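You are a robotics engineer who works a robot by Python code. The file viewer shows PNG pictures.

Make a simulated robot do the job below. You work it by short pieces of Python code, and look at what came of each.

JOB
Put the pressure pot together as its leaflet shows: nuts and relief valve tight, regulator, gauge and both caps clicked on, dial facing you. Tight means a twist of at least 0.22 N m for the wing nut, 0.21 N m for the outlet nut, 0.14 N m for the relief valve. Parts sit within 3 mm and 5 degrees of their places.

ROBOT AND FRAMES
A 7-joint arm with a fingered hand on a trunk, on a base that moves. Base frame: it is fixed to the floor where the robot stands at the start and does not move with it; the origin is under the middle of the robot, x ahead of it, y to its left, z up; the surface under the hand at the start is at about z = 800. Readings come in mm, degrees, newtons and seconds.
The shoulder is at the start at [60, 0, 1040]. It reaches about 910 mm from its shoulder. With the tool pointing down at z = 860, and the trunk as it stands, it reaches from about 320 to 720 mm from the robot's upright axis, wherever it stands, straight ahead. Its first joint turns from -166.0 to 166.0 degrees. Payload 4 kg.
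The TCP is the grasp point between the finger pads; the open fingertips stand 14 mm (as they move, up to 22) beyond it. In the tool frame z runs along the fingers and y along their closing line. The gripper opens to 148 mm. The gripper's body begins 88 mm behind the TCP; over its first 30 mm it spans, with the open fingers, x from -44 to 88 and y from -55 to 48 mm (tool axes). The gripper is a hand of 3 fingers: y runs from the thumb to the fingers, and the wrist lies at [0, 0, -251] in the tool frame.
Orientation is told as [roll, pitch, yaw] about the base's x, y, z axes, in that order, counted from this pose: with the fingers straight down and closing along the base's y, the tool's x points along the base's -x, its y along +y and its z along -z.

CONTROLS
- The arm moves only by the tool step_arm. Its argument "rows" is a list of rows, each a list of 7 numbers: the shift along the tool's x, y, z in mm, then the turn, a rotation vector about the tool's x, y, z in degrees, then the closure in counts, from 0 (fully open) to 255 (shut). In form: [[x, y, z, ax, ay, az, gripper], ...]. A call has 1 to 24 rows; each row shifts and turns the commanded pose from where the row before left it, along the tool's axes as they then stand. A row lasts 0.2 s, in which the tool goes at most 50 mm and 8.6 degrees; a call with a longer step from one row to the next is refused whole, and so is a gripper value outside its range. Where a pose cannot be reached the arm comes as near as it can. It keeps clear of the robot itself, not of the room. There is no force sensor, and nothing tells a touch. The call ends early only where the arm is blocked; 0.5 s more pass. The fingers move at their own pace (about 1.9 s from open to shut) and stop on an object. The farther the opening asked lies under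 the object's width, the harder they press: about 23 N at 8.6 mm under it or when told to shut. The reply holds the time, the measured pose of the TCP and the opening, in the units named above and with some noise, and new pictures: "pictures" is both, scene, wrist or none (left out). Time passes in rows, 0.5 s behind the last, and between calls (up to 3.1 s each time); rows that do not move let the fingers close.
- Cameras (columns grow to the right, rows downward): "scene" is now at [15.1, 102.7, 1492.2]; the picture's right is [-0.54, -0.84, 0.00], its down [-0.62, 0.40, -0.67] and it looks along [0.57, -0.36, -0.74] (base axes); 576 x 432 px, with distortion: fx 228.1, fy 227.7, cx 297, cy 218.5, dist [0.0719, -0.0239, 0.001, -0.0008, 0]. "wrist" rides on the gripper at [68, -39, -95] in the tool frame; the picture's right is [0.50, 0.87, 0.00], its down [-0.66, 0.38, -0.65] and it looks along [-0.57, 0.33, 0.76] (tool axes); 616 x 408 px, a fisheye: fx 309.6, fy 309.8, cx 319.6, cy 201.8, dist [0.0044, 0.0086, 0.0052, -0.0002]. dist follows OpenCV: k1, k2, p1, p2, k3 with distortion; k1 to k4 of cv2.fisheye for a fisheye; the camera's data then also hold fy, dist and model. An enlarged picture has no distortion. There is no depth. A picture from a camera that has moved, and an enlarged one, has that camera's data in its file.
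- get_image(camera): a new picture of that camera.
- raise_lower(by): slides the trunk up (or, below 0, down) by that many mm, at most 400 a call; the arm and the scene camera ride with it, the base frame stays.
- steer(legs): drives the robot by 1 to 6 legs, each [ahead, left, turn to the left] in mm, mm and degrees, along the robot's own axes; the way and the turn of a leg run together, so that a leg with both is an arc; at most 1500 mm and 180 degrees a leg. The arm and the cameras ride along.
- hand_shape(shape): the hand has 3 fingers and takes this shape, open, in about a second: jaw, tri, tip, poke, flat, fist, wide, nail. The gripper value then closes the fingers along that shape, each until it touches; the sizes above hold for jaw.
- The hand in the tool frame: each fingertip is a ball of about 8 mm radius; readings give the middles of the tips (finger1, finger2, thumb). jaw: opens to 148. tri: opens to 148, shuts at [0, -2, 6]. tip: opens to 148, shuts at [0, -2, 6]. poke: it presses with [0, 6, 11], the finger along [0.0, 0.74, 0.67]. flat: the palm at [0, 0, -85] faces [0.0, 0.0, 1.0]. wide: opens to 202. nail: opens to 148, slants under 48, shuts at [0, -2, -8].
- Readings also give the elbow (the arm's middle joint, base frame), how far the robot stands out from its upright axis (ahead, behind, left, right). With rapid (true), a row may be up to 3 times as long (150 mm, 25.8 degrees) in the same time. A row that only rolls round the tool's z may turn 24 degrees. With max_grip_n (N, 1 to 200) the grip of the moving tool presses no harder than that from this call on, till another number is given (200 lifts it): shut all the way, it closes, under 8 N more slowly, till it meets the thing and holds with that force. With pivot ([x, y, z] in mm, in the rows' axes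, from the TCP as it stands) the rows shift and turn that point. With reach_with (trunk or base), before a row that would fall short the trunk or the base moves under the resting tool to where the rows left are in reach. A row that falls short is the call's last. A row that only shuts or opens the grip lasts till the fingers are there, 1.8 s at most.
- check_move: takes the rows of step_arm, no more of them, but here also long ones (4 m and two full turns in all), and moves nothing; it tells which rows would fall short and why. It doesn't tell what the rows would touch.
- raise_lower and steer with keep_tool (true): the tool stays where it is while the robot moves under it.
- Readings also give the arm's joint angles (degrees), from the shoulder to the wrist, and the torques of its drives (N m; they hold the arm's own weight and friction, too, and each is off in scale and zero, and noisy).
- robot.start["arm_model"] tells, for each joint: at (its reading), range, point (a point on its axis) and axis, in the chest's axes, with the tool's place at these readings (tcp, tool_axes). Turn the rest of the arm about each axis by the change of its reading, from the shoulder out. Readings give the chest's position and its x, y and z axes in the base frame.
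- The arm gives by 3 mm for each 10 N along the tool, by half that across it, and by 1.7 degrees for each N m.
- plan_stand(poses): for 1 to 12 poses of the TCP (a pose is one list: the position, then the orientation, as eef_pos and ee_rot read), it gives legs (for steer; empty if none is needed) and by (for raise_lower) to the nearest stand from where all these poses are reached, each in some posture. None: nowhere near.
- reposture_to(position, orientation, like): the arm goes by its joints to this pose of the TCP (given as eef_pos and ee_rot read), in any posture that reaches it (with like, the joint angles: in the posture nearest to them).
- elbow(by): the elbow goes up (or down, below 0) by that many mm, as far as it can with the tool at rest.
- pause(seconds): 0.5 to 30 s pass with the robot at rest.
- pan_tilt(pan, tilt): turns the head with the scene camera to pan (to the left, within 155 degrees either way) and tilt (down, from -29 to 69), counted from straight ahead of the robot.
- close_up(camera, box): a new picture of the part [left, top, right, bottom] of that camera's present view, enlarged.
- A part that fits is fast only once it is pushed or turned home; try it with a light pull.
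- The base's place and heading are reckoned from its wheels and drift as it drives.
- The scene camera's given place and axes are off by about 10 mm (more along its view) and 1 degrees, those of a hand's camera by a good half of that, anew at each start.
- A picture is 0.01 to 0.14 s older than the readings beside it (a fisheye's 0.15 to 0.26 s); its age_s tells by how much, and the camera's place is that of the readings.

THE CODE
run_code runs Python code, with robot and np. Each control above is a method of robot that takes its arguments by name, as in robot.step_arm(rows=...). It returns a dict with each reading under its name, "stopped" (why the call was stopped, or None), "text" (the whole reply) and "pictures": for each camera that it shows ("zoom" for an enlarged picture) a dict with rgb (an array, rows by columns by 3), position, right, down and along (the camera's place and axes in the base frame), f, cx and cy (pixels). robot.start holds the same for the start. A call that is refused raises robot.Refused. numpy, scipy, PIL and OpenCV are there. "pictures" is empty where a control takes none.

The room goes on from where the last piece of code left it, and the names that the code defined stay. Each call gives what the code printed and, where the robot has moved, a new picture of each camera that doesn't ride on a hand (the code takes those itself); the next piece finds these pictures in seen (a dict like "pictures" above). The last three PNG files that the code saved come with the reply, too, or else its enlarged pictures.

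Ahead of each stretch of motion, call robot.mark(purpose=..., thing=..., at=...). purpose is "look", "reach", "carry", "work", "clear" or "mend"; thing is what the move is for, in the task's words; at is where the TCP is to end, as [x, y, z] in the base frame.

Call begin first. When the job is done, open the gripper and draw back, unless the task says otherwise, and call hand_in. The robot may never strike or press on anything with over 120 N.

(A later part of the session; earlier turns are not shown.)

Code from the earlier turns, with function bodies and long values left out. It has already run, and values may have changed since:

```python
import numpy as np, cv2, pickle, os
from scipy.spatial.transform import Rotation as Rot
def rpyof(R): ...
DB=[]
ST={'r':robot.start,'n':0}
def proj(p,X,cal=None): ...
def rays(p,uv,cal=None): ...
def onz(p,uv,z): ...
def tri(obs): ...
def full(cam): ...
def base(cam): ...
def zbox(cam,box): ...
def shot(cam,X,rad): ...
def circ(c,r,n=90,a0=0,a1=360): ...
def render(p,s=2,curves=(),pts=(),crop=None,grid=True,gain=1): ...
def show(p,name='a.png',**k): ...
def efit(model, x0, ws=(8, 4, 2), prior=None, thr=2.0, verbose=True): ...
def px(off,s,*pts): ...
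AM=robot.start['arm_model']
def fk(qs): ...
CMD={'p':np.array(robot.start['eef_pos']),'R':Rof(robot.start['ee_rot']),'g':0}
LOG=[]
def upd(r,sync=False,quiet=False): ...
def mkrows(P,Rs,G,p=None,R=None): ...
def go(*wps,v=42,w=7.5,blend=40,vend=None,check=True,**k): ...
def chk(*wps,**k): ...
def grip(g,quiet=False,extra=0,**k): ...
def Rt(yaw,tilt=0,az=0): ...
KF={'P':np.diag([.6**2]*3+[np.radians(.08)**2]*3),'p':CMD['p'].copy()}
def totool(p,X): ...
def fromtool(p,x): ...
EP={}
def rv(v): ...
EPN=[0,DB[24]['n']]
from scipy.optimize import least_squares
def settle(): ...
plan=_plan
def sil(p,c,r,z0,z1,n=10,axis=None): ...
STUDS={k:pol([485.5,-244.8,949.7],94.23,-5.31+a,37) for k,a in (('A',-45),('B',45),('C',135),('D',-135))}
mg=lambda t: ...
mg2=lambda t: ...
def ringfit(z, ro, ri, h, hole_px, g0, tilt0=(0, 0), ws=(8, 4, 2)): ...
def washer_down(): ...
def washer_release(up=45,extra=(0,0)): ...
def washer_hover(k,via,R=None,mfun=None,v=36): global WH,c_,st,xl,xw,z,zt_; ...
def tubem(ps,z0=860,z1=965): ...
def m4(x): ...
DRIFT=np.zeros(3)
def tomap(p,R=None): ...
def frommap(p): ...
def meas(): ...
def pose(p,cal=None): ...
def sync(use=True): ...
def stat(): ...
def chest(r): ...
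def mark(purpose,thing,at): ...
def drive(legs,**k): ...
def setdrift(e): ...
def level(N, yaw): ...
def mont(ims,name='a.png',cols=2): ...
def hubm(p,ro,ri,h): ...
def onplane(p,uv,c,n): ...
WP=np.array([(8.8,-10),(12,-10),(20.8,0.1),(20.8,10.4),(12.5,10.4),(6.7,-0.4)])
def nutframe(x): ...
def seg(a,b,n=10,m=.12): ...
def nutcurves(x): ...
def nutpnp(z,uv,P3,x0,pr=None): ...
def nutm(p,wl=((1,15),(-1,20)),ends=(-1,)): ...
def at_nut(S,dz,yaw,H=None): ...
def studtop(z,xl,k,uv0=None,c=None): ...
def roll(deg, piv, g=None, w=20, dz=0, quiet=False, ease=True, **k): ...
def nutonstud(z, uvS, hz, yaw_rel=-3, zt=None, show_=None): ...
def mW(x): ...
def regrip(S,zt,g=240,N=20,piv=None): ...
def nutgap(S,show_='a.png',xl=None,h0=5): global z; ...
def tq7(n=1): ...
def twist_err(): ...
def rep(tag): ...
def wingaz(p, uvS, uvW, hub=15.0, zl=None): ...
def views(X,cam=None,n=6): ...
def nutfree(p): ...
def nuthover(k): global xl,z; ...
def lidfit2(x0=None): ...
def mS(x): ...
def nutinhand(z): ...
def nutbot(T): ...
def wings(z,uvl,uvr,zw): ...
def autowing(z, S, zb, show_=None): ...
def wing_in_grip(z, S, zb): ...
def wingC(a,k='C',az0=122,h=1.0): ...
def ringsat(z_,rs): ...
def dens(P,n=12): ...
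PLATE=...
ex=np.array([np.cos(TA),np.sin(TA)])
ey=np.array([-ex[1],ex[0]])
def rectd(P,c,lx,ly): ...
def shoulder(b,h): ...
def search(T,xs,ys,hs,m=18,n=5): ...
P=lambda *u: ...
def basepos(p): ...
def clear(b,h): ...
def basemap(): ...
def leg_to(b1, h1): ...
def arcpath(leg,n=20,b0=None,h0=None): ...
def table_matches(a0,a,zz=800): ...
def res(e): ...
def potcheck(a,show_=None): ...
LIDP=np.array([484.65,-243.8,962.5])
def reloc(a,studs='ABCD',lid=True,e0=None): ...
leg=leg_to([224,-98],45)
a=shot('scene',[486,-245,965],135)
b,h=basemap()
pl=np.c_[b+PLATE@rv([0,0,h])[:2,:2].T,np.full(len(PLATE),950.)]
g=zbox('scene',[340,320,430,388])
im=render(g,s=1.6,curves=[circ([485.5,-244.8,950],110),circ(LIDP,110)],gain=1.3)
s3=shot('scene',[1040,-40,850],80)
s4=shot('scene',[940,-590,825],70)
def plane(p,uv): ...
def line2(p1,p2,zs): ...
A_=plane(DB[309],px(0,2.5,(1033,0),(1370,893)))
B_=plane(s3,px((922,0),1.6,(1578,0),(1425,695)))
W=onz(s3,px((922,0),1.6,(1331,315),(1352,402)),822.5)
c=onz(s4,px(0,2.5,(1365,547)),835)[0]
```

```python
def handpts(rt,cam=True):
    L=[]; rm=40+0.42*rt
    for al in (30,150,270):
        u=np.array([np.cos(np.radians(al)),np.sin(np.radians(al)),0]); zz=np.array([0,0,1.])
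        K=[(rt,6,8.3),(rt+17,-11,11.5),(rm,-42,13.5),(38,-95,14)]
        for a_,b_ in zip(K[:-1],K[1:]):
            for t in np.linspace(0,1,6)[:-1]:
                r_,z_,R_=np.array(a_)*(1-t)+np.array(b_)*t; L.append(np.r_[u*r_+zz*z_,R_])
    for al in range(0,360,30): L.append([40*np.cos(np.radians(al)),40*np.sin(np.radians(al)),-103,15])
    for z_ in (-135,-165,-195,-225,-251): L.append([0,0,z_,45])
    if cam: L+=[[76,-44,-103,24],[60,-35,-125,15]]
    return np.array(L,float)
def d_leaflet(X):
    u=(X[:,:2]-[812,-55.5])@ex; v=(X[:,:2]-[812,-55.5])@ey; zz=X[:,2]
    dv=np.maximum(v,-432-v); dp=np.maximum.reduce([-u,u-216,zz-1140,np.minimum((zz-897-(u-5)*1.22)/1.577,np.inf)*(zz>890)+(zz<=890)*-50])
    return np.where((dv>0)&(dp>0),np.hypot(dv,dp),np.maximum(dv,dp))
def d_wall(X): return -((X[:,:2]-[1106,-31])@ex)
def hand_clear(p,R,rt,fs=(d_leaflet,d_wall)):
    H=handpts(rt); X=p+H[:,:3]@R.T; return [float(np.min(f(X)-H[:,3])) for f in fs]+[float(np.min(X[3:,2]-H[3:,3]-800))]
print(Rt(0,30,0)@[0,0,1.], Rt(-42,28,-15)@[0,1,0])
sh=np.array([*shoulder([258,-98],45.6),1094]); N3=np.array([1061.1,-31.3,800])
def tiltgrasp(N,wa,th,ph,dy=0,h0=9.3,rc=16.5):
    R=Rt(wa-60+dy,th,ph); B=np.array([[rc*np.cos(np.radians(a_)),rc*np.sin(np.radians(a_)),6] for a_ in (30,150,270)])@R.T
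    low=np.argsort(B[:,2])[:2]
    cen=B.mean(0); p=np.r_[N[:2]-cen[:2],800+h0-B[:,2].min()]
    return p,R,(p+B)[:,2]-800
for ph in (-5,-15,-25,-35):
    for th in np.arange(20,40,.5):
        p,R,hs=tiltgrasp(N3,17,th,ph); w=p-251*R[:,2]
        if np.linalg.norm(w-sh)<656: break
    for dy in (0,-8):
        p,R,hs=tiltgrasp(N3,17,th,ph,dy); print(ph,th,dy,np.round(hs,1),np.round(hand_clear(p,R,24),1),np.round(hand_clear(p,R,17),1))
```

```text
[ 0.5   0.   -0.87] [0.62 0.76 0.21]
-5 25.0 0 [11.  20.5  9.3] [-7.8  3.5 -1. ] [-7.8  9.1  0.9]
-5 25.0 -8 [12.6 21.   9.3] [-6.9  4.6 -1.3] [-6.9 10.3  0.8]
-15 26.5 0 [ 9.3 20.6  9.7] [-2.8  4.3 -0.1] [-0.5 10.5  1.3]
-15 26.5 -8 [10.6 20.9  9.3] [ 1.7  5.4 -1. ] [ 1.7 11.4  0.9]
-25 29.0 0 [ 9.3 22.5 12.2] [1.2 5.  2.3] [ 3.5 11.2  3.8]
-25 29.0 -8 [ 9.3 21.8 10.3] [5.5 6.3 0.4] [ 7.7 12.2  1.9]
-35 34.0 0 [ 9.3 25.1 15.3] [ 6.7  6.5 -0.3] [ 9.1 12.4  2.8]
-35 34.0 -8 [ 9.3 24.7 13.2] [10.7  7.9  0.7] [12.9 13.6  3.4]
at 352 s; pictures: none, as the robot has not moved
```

```python
leg=leg_to([258,-98.5],45.5); print(leg,np.round(clear(np.array([258,-98.5]),45.5),1))
r=drive([leg]); print(r['text'][:300])
a=shot('scene',[486,-245,965],135); m=reloc(a,studs='AD',lid=False); print(basemap(),np.round(clear(*basemap()),1))
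def chk1(p,R,g=195):
    t=robot.check_move(rows=mkrows(*[v[np.linspace(0,len(v)-1,8).round().astype(int)] for v in plan([(p,R,g)])]))['text']; return t.split('\n')[0][:230]
for th in (24,26,27,28,29,30,32):
    p,R,hs=tiltgrasp(N3,17,th,-20,-6); print(th,np.round(hs,1),round(np.linalg.norm(p-251*R[:,2]-np.r_[shoulder(*basemap()),1155]),1),chk1(p,R))
```

```text
[23.903815977064344, -25.536969432979156, -0.09078301432689528] [ 14.7  16.9 161.6 475.2]
base (map) [257.83 -96.9    0.  ] 45.51785815041734 None
t 353.1 pos [ 755.32   58.5  1061.4 ] rot [ 0.  -0.1 -9.3] err [ 1.79 -1.44 -0.55] [-0.01 -0.09 -0.02] gap 35.3 g 195 
  q [-100.1, -48.4, -104.2, 96.4, -48.7, 75.3, -29.7] tq [0.2, 13.73, 5.75, -4.45, -0.04, 0.0, 0.0] 
  tips [[21.2, 11.4, 6.5], [-22.5, 11.8, 5.6], [0.2, -25.3, 6.1]] chest [258.9, -97.4, 1154.4] 
clock: 353.1
eef_pos: [757.2, 55.4, 1061.4]
ee_rot: [0.0, -0.1, -9.6]
finger_gap: 35.3
shape: tri
fingertips: [[21.2, 11.4, 6.5], [-22.5, 11.8, 5.6], [0.2, -25.3, 6.1]]
joint angles: [-100.1, -48.4, -104.2, 96.4, -48.7, 75.3, -29.7]
joint torques: [0.2, 13.73, 5.75, -4.45, -0.04, 0.0, 0.0]
elbow: [5
fit [-0.34  1.75  0.29] n 60 of 60 med 0.10 px in 0.92
(array([257.83, -96.78]), np.float64(45.50378434475349)) [ 15.9  15.6 163.3 476.6]
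24 [ 9.3 19.5  9.5] 674.2 would fall short: row 8 (row 8: joint 2, 3 at its end (1 is at the shoulder); short by 34.0 mm and 4.0 degrees; no clear posture reaches the last pose from here; it does with the base 100.0 mm ahead and 0.0 to the left; it does wi
26 [ 9.3 20.3  9.5] 667.5 would fall short: row 8 (row 8: joint 2, 3 at its end (1 is at the shoulder); short by 26.0 mm and 3.0 degrees; the last pose is in reach with the trunk moved by -50.0 mm; with reach_with the robot looks for a place from which the
27 [ 9.3 20.6  9.5] 664.2 would fall short: row 8 (row 8: joint 2, 3 at its end (1 is at the shoulder); short by 23.0 mm and 3.0 degrees; another posture of the arm reaches the last pose; with reach_with the robot looks for a place from which the rows are 
28 [ 9.3 21.   9.5] 661.0 would fall short: row 8 (row 8: joint 2, 3 at its end (1 is at the shoulder); short by 20.0 mm and 2.0 degrees; another posture of the arm reaches the last pose; with reach_with the robot looks for a place from which the rows are 
29 [ 9.3 21.4  9.5] 657.9 would fall short: row 8 (row 8: joint 2, 3 at its end (1 is at the shoulder); short by 18.0 mm and 2.0 degrees; another posture of the arm reaches the last pose; with reach_with the robot looks for a place from which the rows are 
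30 [ 9.3 21.8  9.5] 654.8 would fall short: row 8 (row 8: joint 2, 3 at its end (1 is at the shoulder); short by 14.0 mm and 1.0 degrees; another posture of the arm reaches the last pose; with reach_with the robot looks for a place from which the rows are 
32 [ 9.3 22.5  9.6] 648.8 would fall short: row 8 (row 8: joint 2, 3 at its end (1 is at the shoulder); short by 9.0 mm and 1.0 degrees; another posture of the arm reaches the last pose; with reach_with the robot looks for a place from which the rows are i
at 353 s; pictures: scene, 727_zoom.png
```

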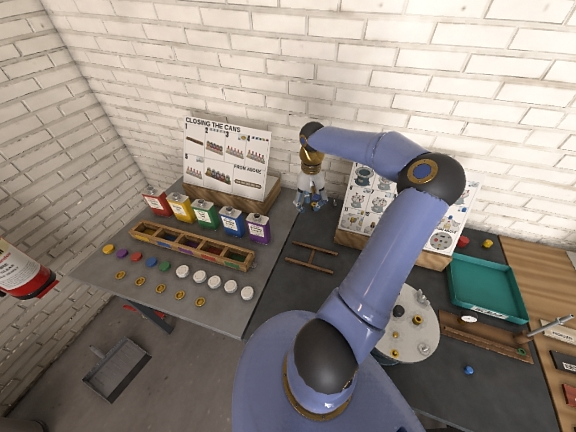

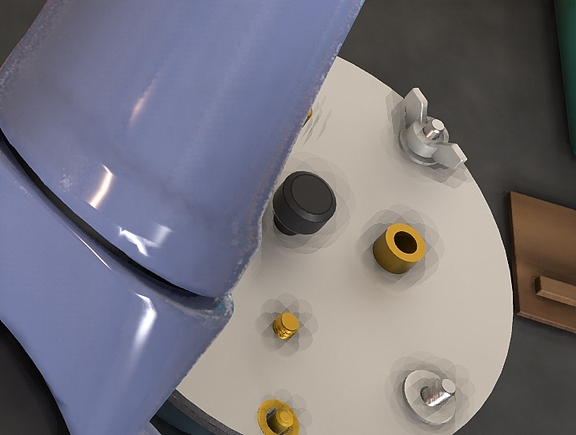

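```python
print(AM)
r=ST['r']; CA=np.array(r['chest axes']).T; CP=np.array(r['chest position'])
pf,Rf=fk(r['joint angles']); print(CP+CA@pf, r['eef_pos'])
```

```text
{'at': [-53.33, -23.01, -55.52, 102.84, -18.79, 90.64, -90.15], 'range': [[-164.0, 164.0], [-84.0, 118.0], [-147.0, 147.0], [2.0, 147.0], [-164.0, 164.0], [-115.0, 115.0], [-172.0, 172.0]], 'point': [[60.0, 0.0, -161.7], [60.0, 0.0, 0.2], [36.4, -31.7, 93.1], [17.0, -108.3, 318.1], [120.0, -120.3, 353.8], [339.9, -120.9, 356.3], [339.9, -120.9, 286.3]], 'axis': [[0.0, 0.0, -1.0], [-0.8021, 0.5972, 0.0], [-0.2334, -0.3135, 0.9205], [-0.001, 0.9467, 0.3222], [0.9999, -0.0028, 0.0111], [0.0028, 1.0, 0.0001], [0.0, 0.0001, -1.0]], 'slides': [False, False, False, False, False, False, False], 'tcp': [339.9, -120.9, 105.6], 'tool_axes': [[-1.0, 0.0001, 0.0], [0.0001, 1.0, 0.0001], [0.0, 0.0001, -1.0]]}
[ 756.42   56.11 1061.22] [757.2, 55.4, 1061.4]
at 353 s; pictures: none, as the robot has not moved
```

```python
LO=np.array(AM['range'])[:,0]; HI=np.array(AM['range'])[:,1]
def chestpose(dz=0,b=None,h=None):
    if b is None: b,h=basemap()
    return np.r_[b,1154.6+dz],rv([0,0,h])
def fkw(q,cp): p,R=fk(q); return cp[0]+cp[1]@p,cp[1]@R
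def fkpts(qs,cp):
    T=np.eye(4); out=[]
    for a,q0,p,q in zip(AM['axis'],AM['at'],AM['point'],qs):
        out.append(cp[0]+cp[1]@(T[:3,:3]@np.array(p)+T[:3,3]))
        a=np.array(a)/np.linalg.norm(a); R=rv(a*(q-q0)); M=np.eye(4); M[:3,:3]=R; M[:3,3]=np.array(p)-R@np.array(p); T=T@M
    return np.array(out)
def ik(p,R,q0,cp,wq=.002,mar=1):
    def f(q): pp,RR=fkw(q,cp); return np.r_[pp-p,3*np.degrees(Rot.from_matrix(RR@R.T).as_rotvec()),wq*(q-q0)]
    s=least_squares(f,np.clip(q0,LO+mar+.1,HI-mar-.1),bounds=(LO+mar,HI-mar),max_nfev=60); return s.x,np.linalg.norm(s.fun[:6])
q=np.array(ST['r']['joint angles'])
qp=np.array([50,85,0,30,0,30,-20.])
for dz in (0,-30,-50,-65):
    for nm,q0 in (('neg',np.array([-130,-80,-140,40,-30,40,-20.])),('pos',qp)):
        for th in np.arange(24,40,1.):
            p,R,hs=tiltgrasp(N3,17,th,-20,-6); qq,e=ik(p,R,q0,chestpose(dz))
            if e<.5: break
        print(dz,nm,th,np.round(qq),round(e,2),np.round(fkpts(qq,chestpose(dz))[3]))
```

```text
0 neg 38.0 [-128.  -83. -146.   48.  -86.   37.   14.] 0.35 [ 638.  -70. 1166.]
0 pos 27.0 [ 40.  94.   0.  13. -15.  50. -28.] 0.26 [ 632.  -22. 1097.]
-30 neg 30.0 [-130.  -83. -146.   37.  -62.   45.   -9.] 0.36 [ 638.  -58. 1136.]
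-30 pos 26.0 [ 39.  88.  -5.  18.  -8.  51. -30.] 0.0 [ 636.  -21. 1098.]
-50 neg 28.0 [-131.  -83. -146.   32.  -57.   49.  -15.] 0.0 [ 638.  -52. 1118.]
-50 pos 25.0 [ 40.  89.   1.  13. -13.  56. -31.] 0.41 [ 636.  -24. 1075.]
-65 neg 27.0 [-132.  -82. -146.   30.  -54.   52.  -18.] 0.0 [ 638.  -49. 1107.]
-65 pos 25.0 [ 40.  85.  -5.  17.  -7.  55. -32.] 0.0 [ 637.  -22. 1080.]
at 353 s; pictures: none, as the robot has not moved
```

```python
zs=np.array([l['chest position'][2] for l in LOG if 'chest position' in l]); print(np.round(zs[:12],1),zs[12:].min(),zs.max())
w=full('wrist'); show(w,'a.png',s=2,gain=1.3)
V_=[(p['id'],np.round(pose(p)[0]),round(rpyof(p['TR'])[2])) for p in DB if p['cam']=='wrist' and p.get('model')=='fisheye' and pose(p)[0][2]<960]; print(V_)
```

```text
[1155.4 1155.2 1155.  1154.8 1154.8 1154.8 1154.8 1154.8 1154.8 1154.5 1154.5 1154.5] 1152.0 1157.8
[(88, array([653.,  66., 947.]), -66), (92, array([653.,  66., 947.]), -66), (94, array([653.,  65., 927.]), -66), (109, array([440.,  78., 959.]), -66), (111, array([440.,  78., 959.]), -66), (112, array([466.,  73., 958.]), -66), (114, array([466.,  73., 958.]), -66), (130, array([ 470., -472.,  934.]), -28), (135, array([ 471., -465.,  920.]), -33), (145, array([ 497., -452.,  931.]), -84), (147, array([ 500., -449.,  921.]), -87), (156, array([ 492., -557.,  935.]), -35), (158, array([ 490., -556.,  927.]), -35), (160, array([ 490., -556.,  927.]), -35), (171, array([ 456., -597.,  929.]), -35), (175, array([ 457., -599.,  918.]), -35), (190, array([ 394., -463.,  933.]), 12), (193, array([ 394., -463.,  933.]), 12), (194, array([ 393., -464.,  904.]), 12), (261, array([ 261., -566.,  933.]), -47), (263, array([ 258., -563.,  904.]), -47)]
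at 353 s; pictures: a.png
```

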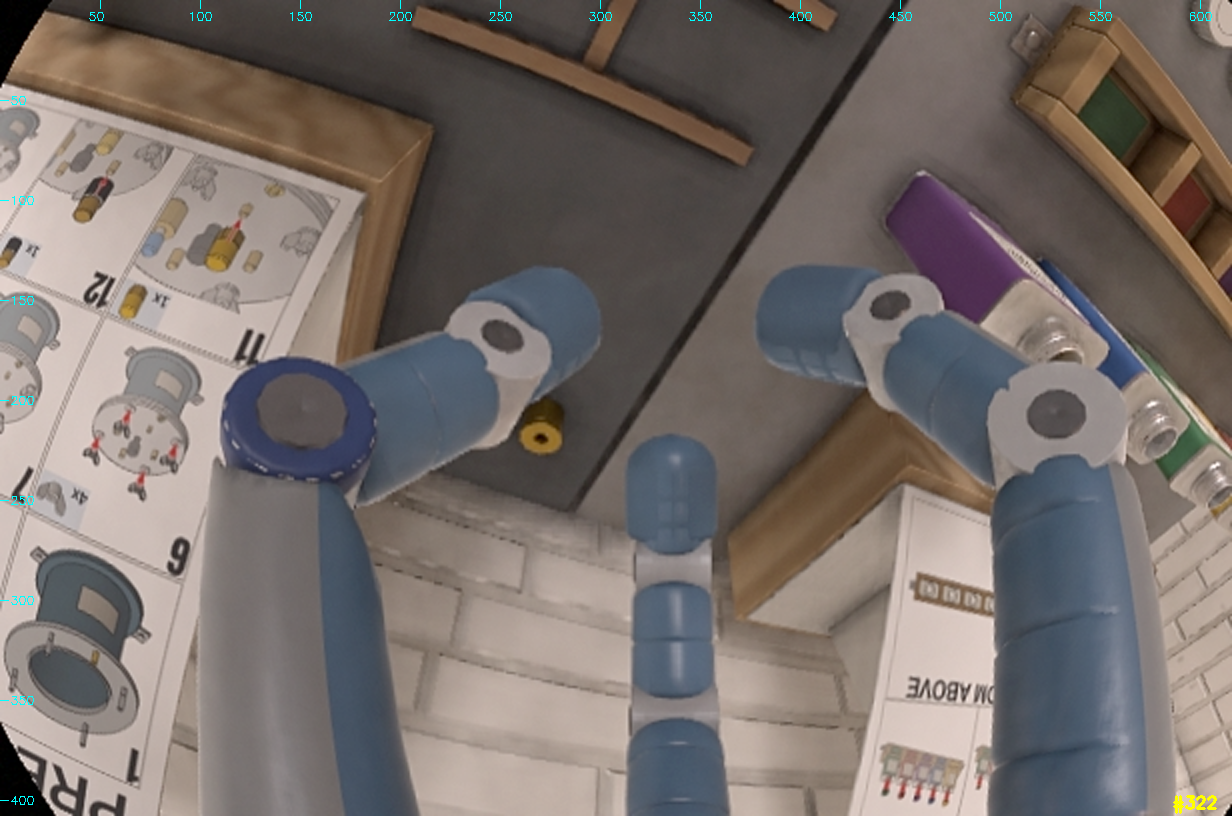

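```python
mark('reach','wing nut',[1058,-30,819])
def trunk(by,**k):
    z0=ST['r']['chest position'][2]; r=robot.raise_lower(by=by,**k); upd(r,quiet=True)
    if not k.get('keep_tool'): CMD['p']=CMD['p']+[0,0,by if abs(r['chest position'][2]-z0-by)<2 else r['chest position'][2]-z0]
    KF['p']=CMD['p'].copy(); KF['P']=KF['P']+np.diag([.3**2,.3**2,.7**2,0,0,0]); sync(); stat(); print(r['trunk travel left (down, up)']); return r
trunk(-52)
for th in (26,27,28,29,30):
    p,R,hs=tiltgrasp(N3,17,th,-20,-6); print(th,np.round(hs,1),np.round(hand_clear(p,R,24),1),chk1(p,R))
```

```text
t 354.3 pos [ 756.07   57.   1009.5 ] rot [ 0.   -0.1  -9.31] err [ 1.71 -2.   -0.26] [-0.01 -0.08 -0.01] gap 35.3 g 195 
  q [-100.0, -48.4, -104.1, 96.3, -48.6, 75.3, -29.8] tq [-0.18, 13.08, 5.44, -4.35, -0.11, -0.02, 0.02] 
  tips [[21.2, 11.4, 6.5], [-22.5, 11.8, 5.6], [0.2, -25.3, 6.1]] chest [259.9, -97.9, 1102.2] 
[-538.0, 52.0]
26 [ 9.3 20.3  9.5] [ 2.1  4.6 -0.4] would fall short: row 8 (row 8: joint 2, 3 at its end (1 is at the shoulder); short by 4.0 mm and 0.0 degrees; another posture of the arm reaches the last pose; with reach_with the robot looks for a place from which the rows are i
27 [ 9.3 20.6  9.5] [ 2.3  5.1 -0.4] every row is in reach
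28 [ 9.3 21.   9.5] [ 2.4  5.7 -0.5] every row is in reach
29 [ 9.3 21.4  9.5] [ 2.5  6.3 -0.5] every row is in reach
30 [ 9.3 21.8  9.5] [ 2.7  6.9 -0.6] every row is in reach
at 354 s; pictures: scene
```

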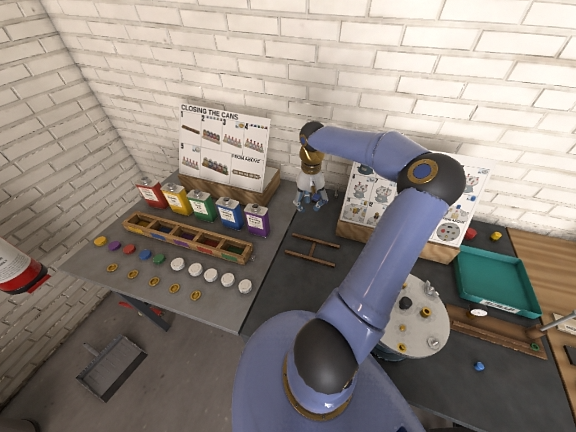

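```python
CMD['p']=CMD['p']+[1.3,-1.4,0]; KF['p']=CMD['p'].copy()
def armclear(p,R,q0,cp,fs=(d_leaflet,)):
    qq,e=ik(p,R,q0,cp); J=fkpts(qq,cp); X=np.vstack([seg(J[3],J[4],6,0),seg(J[4],J[5],12,0)]); Rr=np.r_[np.full(6,60),np.linspace(50,38,11),50]
    return qq,e,[float(np.min(f(X)-Rr)) for f in fs]
for th,ph,dy in ((27,-20,-6),(28,-23,-7),(28.5,-25,-8)):
    p,R,hs=tiltgrasp(N3,17,th,ph,dy); H=handpts(24); X=p+H[:,:3]@R.T; d=d_leaflet(X)-H[:,3]; k=np.argsort(d)[:3]
    print(th,ph,np.round(hs,1),[(np.round(H[i]).tolist(),round(d[i],1)) for i in k],'wrist',d[-7:-2].round(),armclear(p,R,np.array([-130,-80,-140,40,-50,45,-15.]),chestpose(-52))[2],chk1(p,R))
p,R,hs=tiltgrasp(N3,17,28,-23,-7); ph3=p+[-4,4,30]
wps=[([900,25,935],Rt(-40,20,-23),195),(ph3+[-25,12,18],R,198),(ph3,R,198)]
P_,Rs_,G_=plan(wps); print(np.round([hand_clear(a_,b_,24) for a_,b_ in zip(P_,Rs_)])); chk(*wps)
```

```text
27 -20 [ 9.3 20.6  9.5] [([-0.0, -50.0, -42.0, 14.0], np.float64(2.3)), ([-0.0, -48.0, -36.0, 13.0], np.float64(3.3)), ([-0.0, -46.0, -30.0, 13.0], np.float64(4.3))] wrist [18. 22. 25. 29. 32.] [26.566770392609513] every row is in reach
28 -23 [ 9.3 21.3 10. ] [([-0.0, -50.0, -42.0, 14.0], np.float64(4.1)), ([-0.0, -48.0, -36.0, 13.0], np.float64(4.9)), ([-0.0, -46.0, -30.0, 13.0], np.float64(5.7))] wrist [22. 27. 31. 35. 39.] [33.680585242434006] every row is in reach
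28.5 -25 [ 9.3 21.6 10.3] [([-0.0, -50.0, -42.0, 14.0], np.float64(5.5)), ([-0.0, -48.0, -36.0, 13.0], np.float64(6.2)), ([-0.0, -46.0, -30.0, 13.0], np.float64(6.9))] wrist [25. 30. 34. 39. 43.] [38.074742216968716] every row is in reach
[[125. 283. 187.]
 [100. 256. 173.]
 [ 75. 228. 157.]
 [ 55. 201. 141.]
 [ 43. 173. 125.]
 [ 34. 142. 107.]
 [ 28. 107.  87.]
 [ 23.  71.  68.]
 [ 18.  41.  51.]
 [ 12.  21.  38.]
 [  8.  10.  30.]]
11 rows: every row is in reach
fingertips at the last pose, as now bent (base frame): [[1055.0, -7.0, 837.0], [1079.0, -39.0, 855.0], [1041.0, -48.0, 838.0]]
at 354 s; pictures: scene
```

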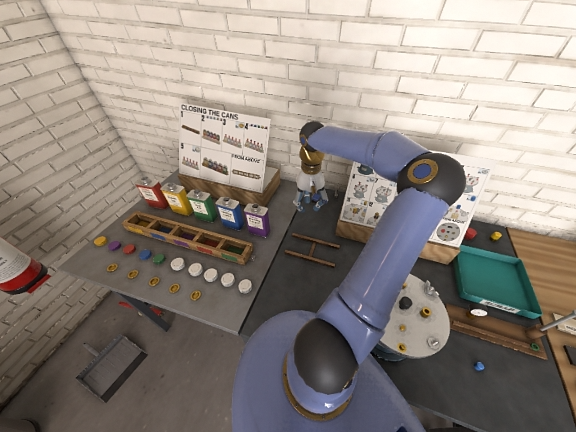

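```python
ph3=p+[-8,7,28]
wps=[([900,28,935],Rt(-40,20,-23),195),(ph3+[-25,10,16],R,198),(ph3,R,198)]
go(*wps,vend=5); settle(); sync()
z=shot('wrist',N3+[0,0,12],40); w=base('wrist')
blk=[seg([*(np.array([812,-55.5])+216*ex),800],[812,-55.5,800],20,0),seg([*(np.array([812,-55.5])+216*ex),800],[*(np.array([812,-55.5])+216*ex),890],10,0),seg([1118.9,113.7,800],[1101.6,-80,800],20,0)]
show(z,'a.png',s=1.5,curves=nutcurves(np.r_[N3[:2],812.1,0,0,17]),gain=1.3); show(w,'b.png',s=2.5,curves=blk,gain=1.3)
```

```text
t 357.2 pos [1049.87  -22.44  847.1 ] rot [ 13.3  -24.7  -53.01] err [-0.64  0.76  0.28] [-0.13  0.21 -0.14] gap 34.1 g 198 
  q [-127.2, -80.6, -130.2, 38.5, -75.2, 56.3, -7.6] tq [0.18, 22.74, 3.11, -4.49, -0.47, -0.29, 0.02] 
  tips [[20.8, 12.6, 5.6], [-22.5, 11.8, 5.6], [0.0, -24.0, 6.1]] chest [260.0, -97.8, 1102.2]
at 358 s; pictures: scene, a.png, b.png
```

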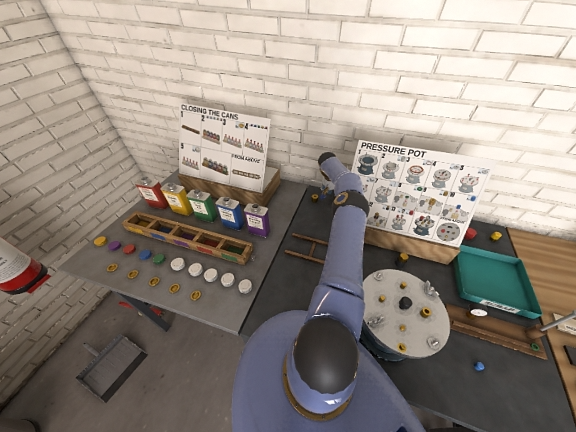

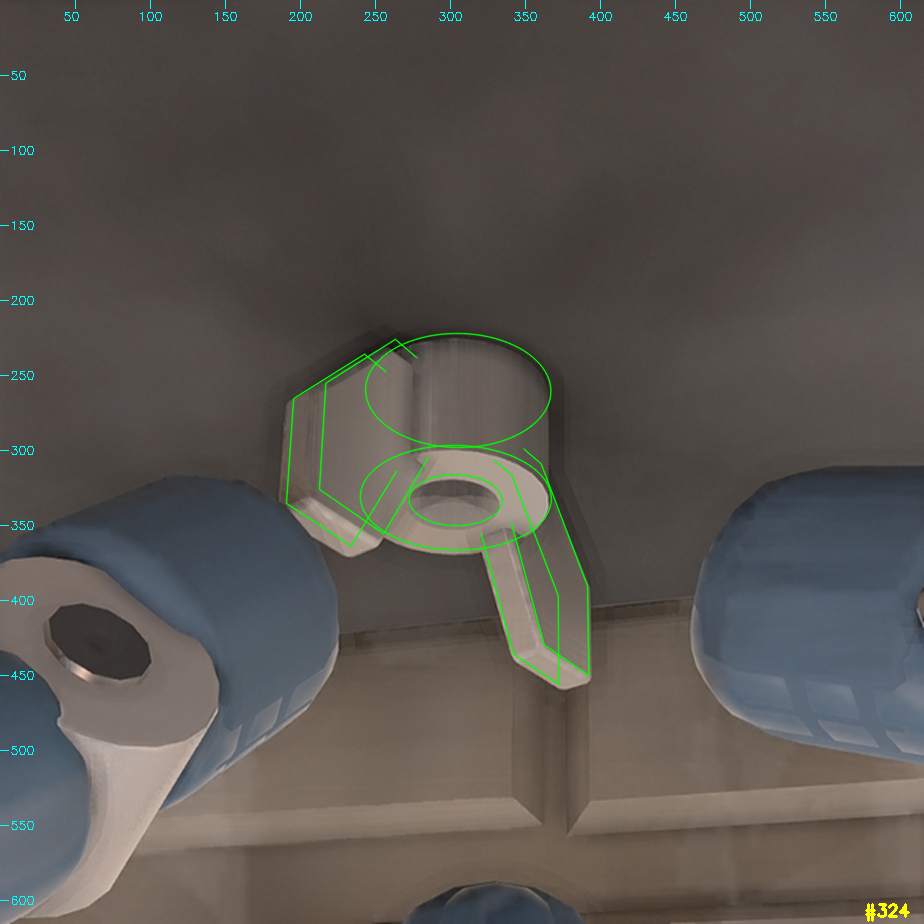

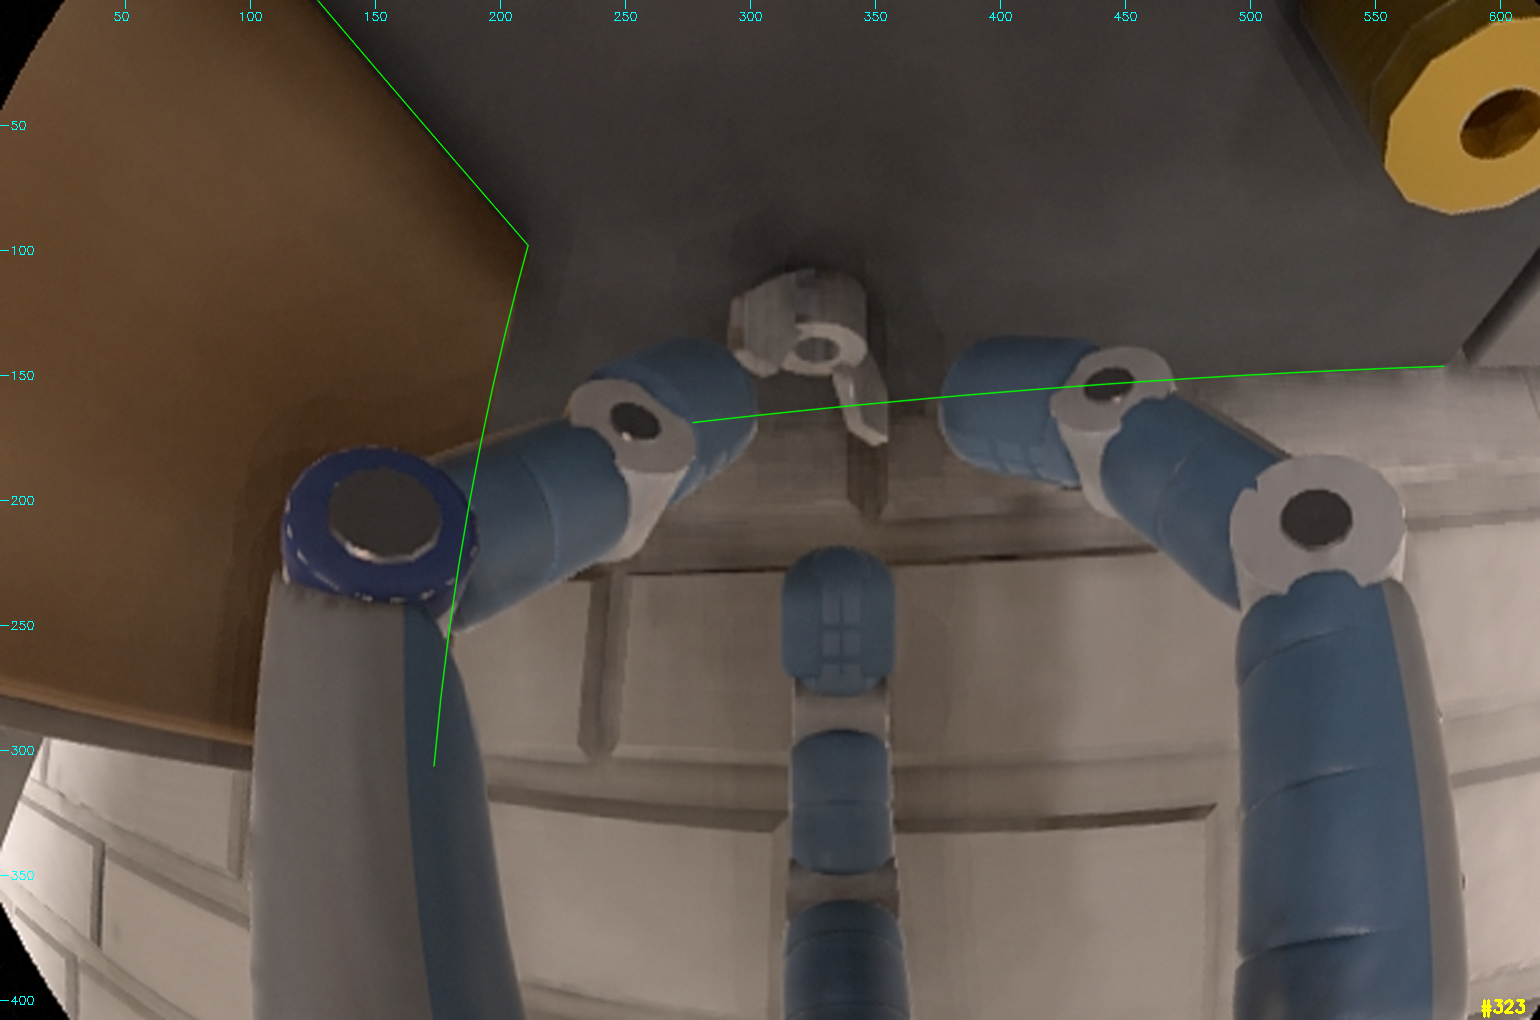

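```python
def nutfree2(p):
    def m(x):
        xn=np.r_[x[:3],0,0,x[3]]; f=nutframe(xn); o,_=pose(p)
        a=np.degrees(np.arctan2(o[1]-x[1],o[0]-x[0]))-x[3]; a=(a+180)%360-180; sg=np.sign(a)
        M=[(p,f(circ([0,0,0],4.39,50)),0),(p,f(circ([0,0,-12.1],9,24,a-75,a+5)),0),(p,f(circ([0,0,0],9,30,a-150,a+10)),0),(p,sil(p,x[:2],9,x[2]-11,x[2]-1,10)[0 if False else 1],0)]
        M+=[(p,f(seg([12.5,-sg*1.8,10.4],[20.8,-sg*1.8,10.4],10)),0),(p,f(seg([12,sg*1.8,-10],[20.8,sg*1.8,.1],10,.3)),0),(p,f(seg([20.8,sg*1.8,.1],[20.8,sg*1.8,10.4],10)),0),(p,f(seg([12.5,-sg*1.8,10.4],[7.5,-sg*1.8,1],10)),0),
            (p,f(seg([-20.8,-sg*1.8,.1],[-20.8,-sg*1.8,10.4],10)),0),(p,f(seg([-12,-sg*1.8,-10],[-20.8,-sg*1.8,.1],10)),0)]
        return M
    return m
m=nutfree2(z); t3=efit(m,np.r_[N3[:2],812.5,17],ws=(5,3,2),prior=lambda x:[(x[2]-812.6)/.7])
show(z,'a.png',s=3,crop=(160,200,420,480),curves=[k[1] for k in m(t3)],gain=1.4)
def sdf_nut(X,t):
    Q=rv([0,0,t[3]]); Y=(np.atleast_2d(X)-t[:3])@Q
    r_=np.hypot(Y[:,0],Y[:,1]); dh=np.hypot(np.maximum(r_-9,0),np.maximum(np.maximum(Y[:,2],-12.1-Y[:,2]),0))
    poly=WP.astype(np.float32).reshape(-1,1,2); d2=np.array([max(-cv2.pointPolygonTest(poly,(float(abs(y[0])),float(y[2])),True),0) for y in Y])
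    return np.minimum(dh,np.hypot(d2,np.maximum(np.abs(Y[:,1])-1.8,0)))
N3=np.r_[t3[:2],t3[2]-12.1]; p,R,hs=tiltgrasp(N3,t3[3],28,-23,-7); p[2]+=N3[2]-800; print(p,hs)
for rt in (26,24,20,18,16,14):
    H=handpts(rt)[:45]; out=[]
    for dz in (0,5,10,15,20):
        X=p+[0,0,dz]+H[:,:3]@R.T; d=(sdf_nut(X,t3)-H[:,3]).reshape(3,15).min(1); out.append(d)
    print(rt,np.round(out[0],1),np.round(np.min(out,0),1))
```

```text
fit [1061.05  -31.57  812.58   18.67] n 173 of 174 med 0.18 px in 0.82
[1058.46  -30.47  819.49] [ 9.3  21.43 10.39]
26 [7.8 4.  1.8] [7.8 4.  1.2]
24 [5.8 2.8 0.4] [5.8 2.8 0.1]
20 [ 2.   0.4 -1.8] [ 2.   0.4 -1.8]
18 [ 0.  -0.7 -2.7] [ 0.  -0.7 -2.7]
16 [-1.9 -1.7 -3.6] [-1.9 -1.7 -3.6]
14 [-3.8 -2.6 -4.7] [-3.8 -2.6 -4.7]
at 358 s; pictures: a.png
```

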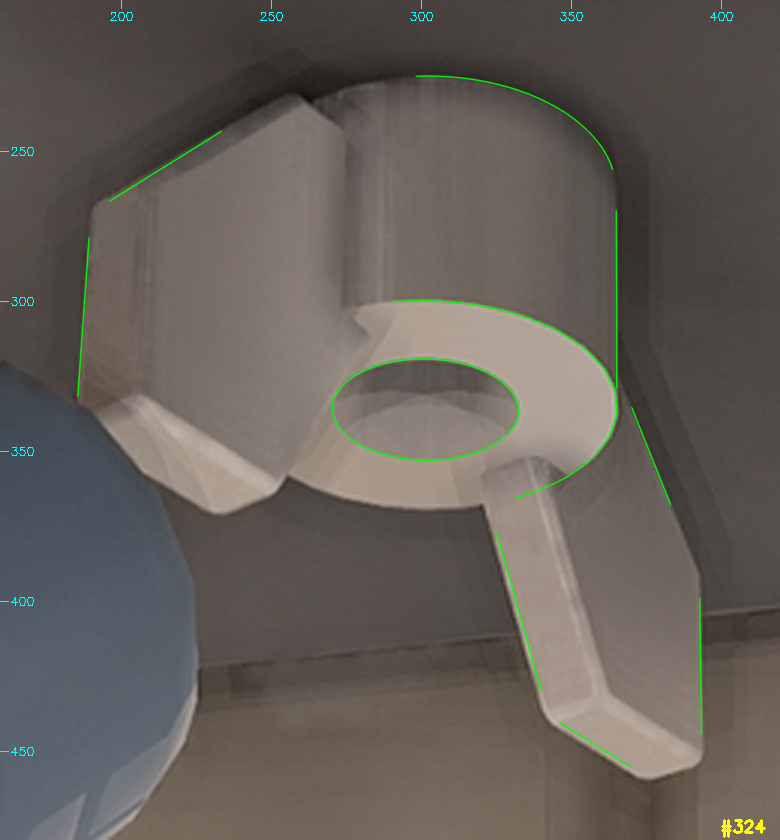

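```python
u=np.array([np.cos(np.radians(t3[3])),np.sin(np.radians(t3[3])),0]); v=np.array([-u[1],u[0],0])
pg=p+1.8*u-0.9*v; print(pg,np.round(hand_clear(pg,R,25),1),chk1(pg,R))
mark('reach','wing nut',pg)
go((pg+[0,0,21],R,198),(pg,R,200),v=8,vend=3,blend=4)
grip(228,max_grip_n=6); settle()
z=shot('wrist',N3+[0,0,12],36); show(z,'a.png',s=1.6,curves=nutcurves(np.r_[t3[:3],0,0,t3[3]]),gain=1.4); stat()
```

```text
[1060.45  -30.74  819.49] [2.4 2.5 0.9] every row is in reach
t 359.2 pos [1059.51  -30.49  820.1 ] rot [ 12.8  -25.   -51.51] err [-0.95  0.25  0.61] [ 0.08  0.08 -0.32] gap 32.8 g 200 
  q [-132.6, -84.7, -143.5, 27.9, -59.7, 52.4, -16.4] tq [0.68, 21.6, 1.54, -5.03, -0.35, -0.12, -0.08] 
  tips [[20.0, 13.2, 6.1], [-20.7, 12.0, 5.5], [0.0, -24.0, 6.1]] chest [259.4, -98.9, 1107.0] 
t 360.1 pos [1059.31  -31.    818.4 ] rot [ 12.7  -25.   -51.31] err [-1.14 -0.25 -1.09] [ 0.02  0.15 -0.17] gap 18.7 g 228 
  q [-132.6, -84.8, -143.4, 27.8, -59.7, 52.4, -16.5] tq [0.08, 22.65, 1.82, -5.68, -0.39, -0.25, -0.01] 
  tips [[15.3, 8.6, 6.1], [-15.0, 9.1, 6.2], [0.2, -16.6, 5.7]] chest [259.7, -98.8, 1107.0] 
t 360.6 pos [1059.41  -30.99  818.2 ] rot [ 12.7  -25.   -51.31] err [-1.04 -0.25 -1.29] [ 0.02  0.15 -0.17] gap 18.8 g 228 
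  q [-132.6, -84.8, -143.4, 27.8, -59.7, 52.4, -16.5] tq [0.14, 23.14, 1.93, -5.77, -0.35, -0.28, -0.02] 
  tips [[14.1, 9.0, 5.0], [-12.9, 7.3, 5.0], [-0.7, -14.7, 5.4]] chest [259.8, -98.8, 1107.0]
at 361 s; pictures: scene, a.png
```

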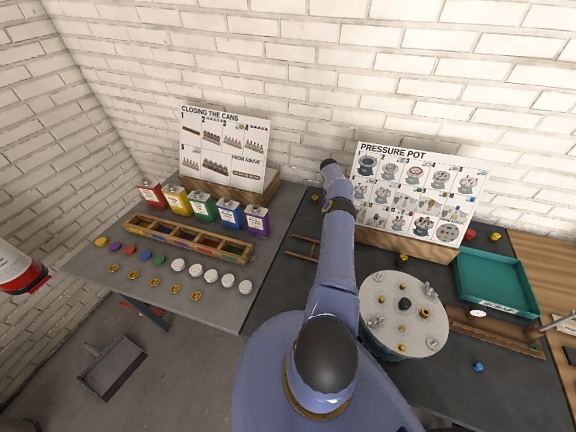

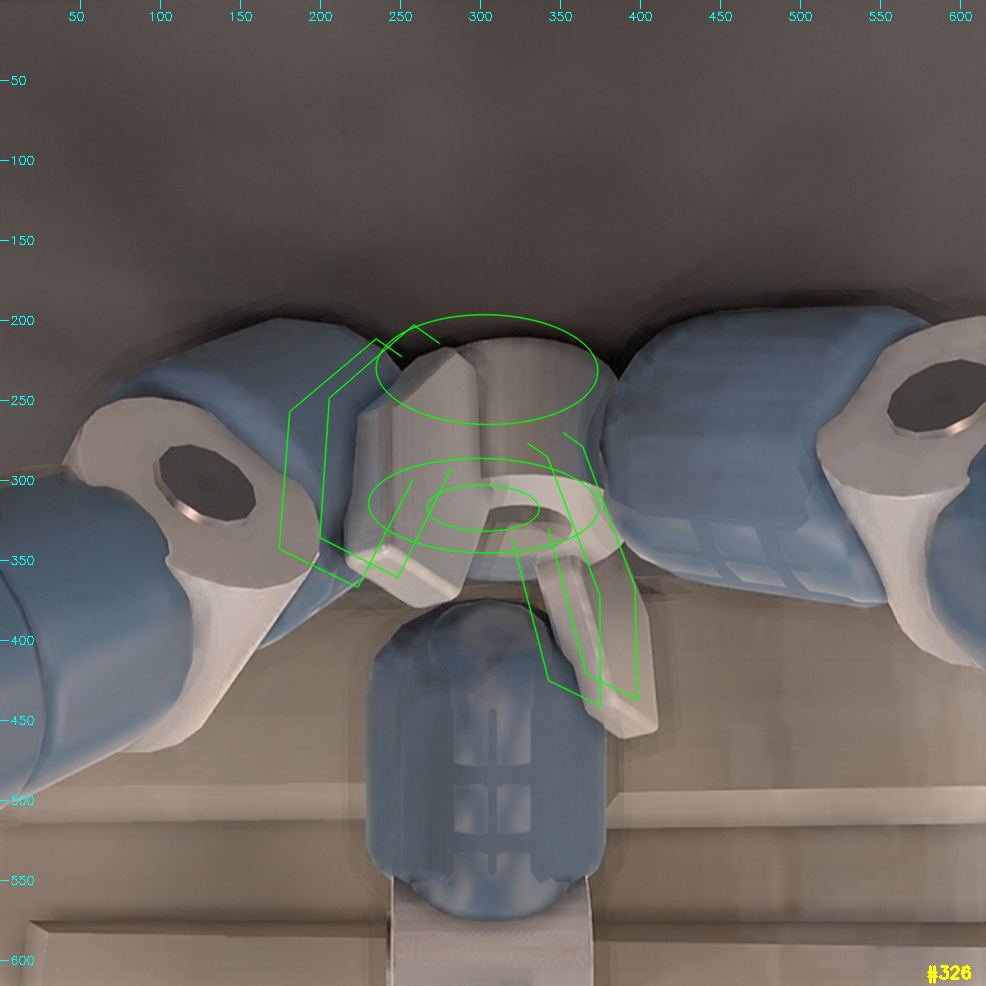

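```python
z_g=z
mark('carry','wing nut',STUDS['D']+[0,0,-3])
go((pg+[-4,2,6],R),(pg+[-75,22,14],R),v=22,vend=10,blend=5); settle()
z=shot('wrist',fromtool(base('wrist'),totool(z_g,N3+[0,0,12])),36)
mont([render(z_g,s=1.4,gain=1.4),render(z,s=1.4,gain=1.4)],'a.png',2); stat()
```

```text
t 362.0 pos [984.8   -9.87 833.8 ] rot [ 12.8  -25.3  -51.31] err [-0.65 -1.12  0.31] [-0.16 -0.11 -0.12] gap 17.9 g 228 
  q [-122.8, -68.2, -140.3, 68.8, -77.2, 46.2, 12.0] tq [0.39, 20.1, 4.27, -5.16, -0.39, -0.03, -0.01] 
  tips [[13.8, 7.8, 4.5], [-11.8, 7.2, 3.6], [-0.4, -14.3, 4.8]] chest [260.3, -98.3, 1104.9] 
t 362.5 pos [986.2   -8.56 833.1 ] rot [ 12.7  -25.   -51.31] err [ 0.74  0.19 -0.39] [ 0.02  0.15 -0.17] gap 17.9 g 228 
  q [-122.8, -68.4, -140.2, 68.4, -76.8, 46.5, 11.6] tq [0.06, 20.12, 4.16, -5.38, -0.36, -0.01, -0.06] 
  tips [[13.8, 7.8, 4.5], [-11.8, 7.2, 3.6], [-0.4, -14.3, 4.8]] chest [260.5, -98.3, 1105.0]
at 363 s; pictures: scene, a.png
```

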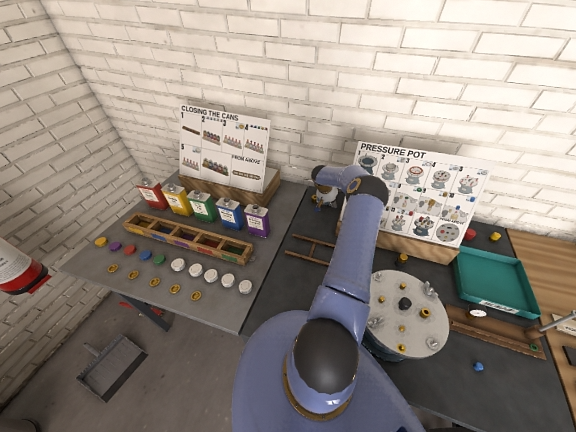

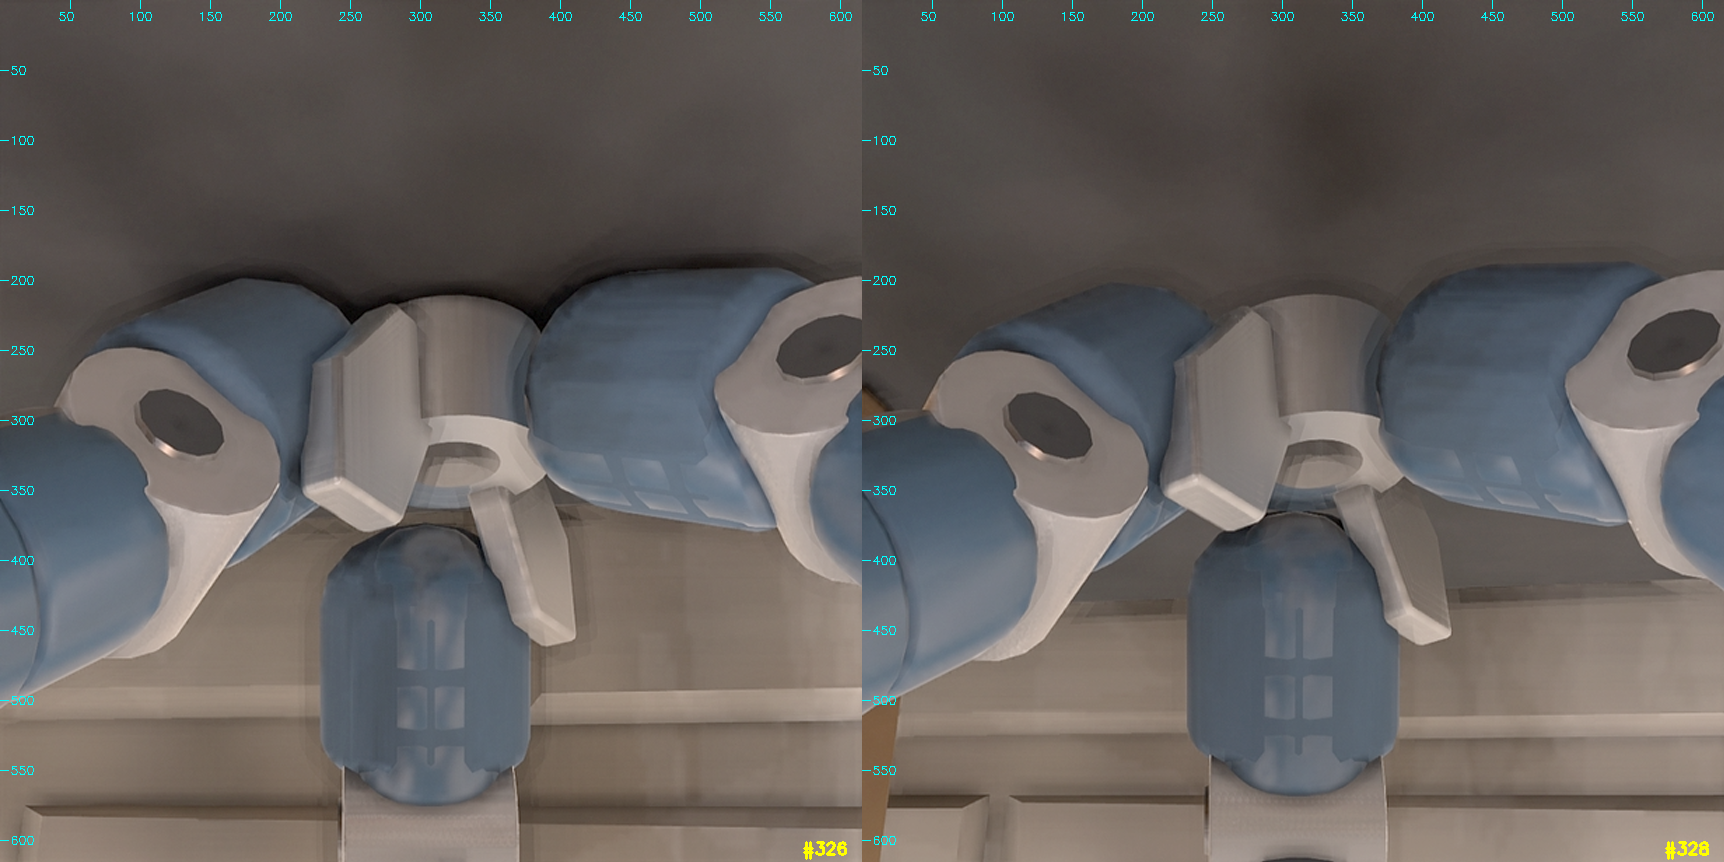

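```python
uv=px((862,0),1.4,(1163,485),(1199,473),(1230,530),(1267,518),(1418,645),(1450,633),(1320,462))
P3b=[(-20.8,-1.8,10.4),(-20.8,1.8,10.4),(-12.5,-1.8,10.4),(-12.5,1.8,10.4),(20.8,-1.8,10.4),(20.8,1.8,10.4),(0,0,0)]
x0=np.r_[fromtool(z,totool(z_g,t3[:3]))+[0,2,1.5],0,0,10]
x0=nutpnp(z,uv,P3b,x0,pr=lambda x:[(x[0]-x0[0])/3,x[3]/10,x[4]/10])
def nuttilt(p):
    def m(x):
        f=nutframe(x); o,_=pose(p); a=np.degrees(np.arctan2(o[1]-x[1],o[0]-x[0]))-x[5]; a=(a+180)%360-180
        return [(p,f(circ([0,0,0],4.39,30,a-190,a+20)),0),(p,f(circ([0,0,-12.1],9,20,a-55,a+15)),0),(p,f(circ([0,0,0],9,16,a-45,a+5)),0),
          (p,f(seg([-20.8,-1.8,10.4],[-12.5,-1.8,10.4],10)),0),(p,f(seg([-12.5,1.8,10.4],[-8,1.8,2],10)),0),(p,f(seg([-20.8,-1.8,.1],[-20.8,-1.8,10.4],10)),0),(p,f(seg([-12,-1.8,-10],[-20.8,-1.8,.1],10)),0),
          (p,f(seg([12.5,-1.8,10.4],[20.8,-1.8,10.4],8)),0),(p,f(seg([20.8,1.8,.1],[20.8,1.8,10.4],10)),0),(p,f(seg([12.5,-1.8,10.4],[7.5,-1.8,1],10)),0),(p,f(seg([20.8,-1.8,10.4],[20.8,1.8,10.4],5,.2)),0),(p,f(seg([-12.5,-1.8,10.4],[-12.5,1.8,10.4],5,.2)),0)]
    return m
m=nuttilt(z); xn=efit(m,x0,ws=(4,3,2),prior=lambda x:[(x[0]-x0[0])/3])
f=nutframe(xn); Hb=totool(z,f([0,0,-12.1])); Nn=(f([0,0,1])-f([0,0,0]))@z['TR']; Un=(f([1,0,0])-f([0,0,0]))@z['TR']; print(Hb,Nn,totool(z,xn[:3]),totool(z_g,t3[:3]))
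mont([render(z,s=3,crop=(180,180,450,490),curves=[k[1] for k in m(xn)],gain=1.4),render(z,s=3,crop=(180,180,450,490),curves=nutcurves(xn),gain=1.4)],'a.png',2)
T_=np.array(ST['r']['fingertips']); print(sdf_nut((fromtool(z,T_)-xn[:3])@rv([xn[3],xn[4],0])+xn[:3],np.r_[xn[:3],xn[5]]))
```

```text
pnp [985.14  -6.   829.06  -4.81  -3.11  15.35] 2.5725267173603803
fit [987.03  -7.08 828.39  -8.73  -2.82  15.75] n 124 of 144 med 0.32 px in 0.71
[ 5.88 -2.02 16.02] [-0.28  0.27 -0.92] [2.45 1.22 4.88] [ 2.01 -1.53  6.51]
[4.08 8.14 6.44]
at 363 s; pictures: a.png
```

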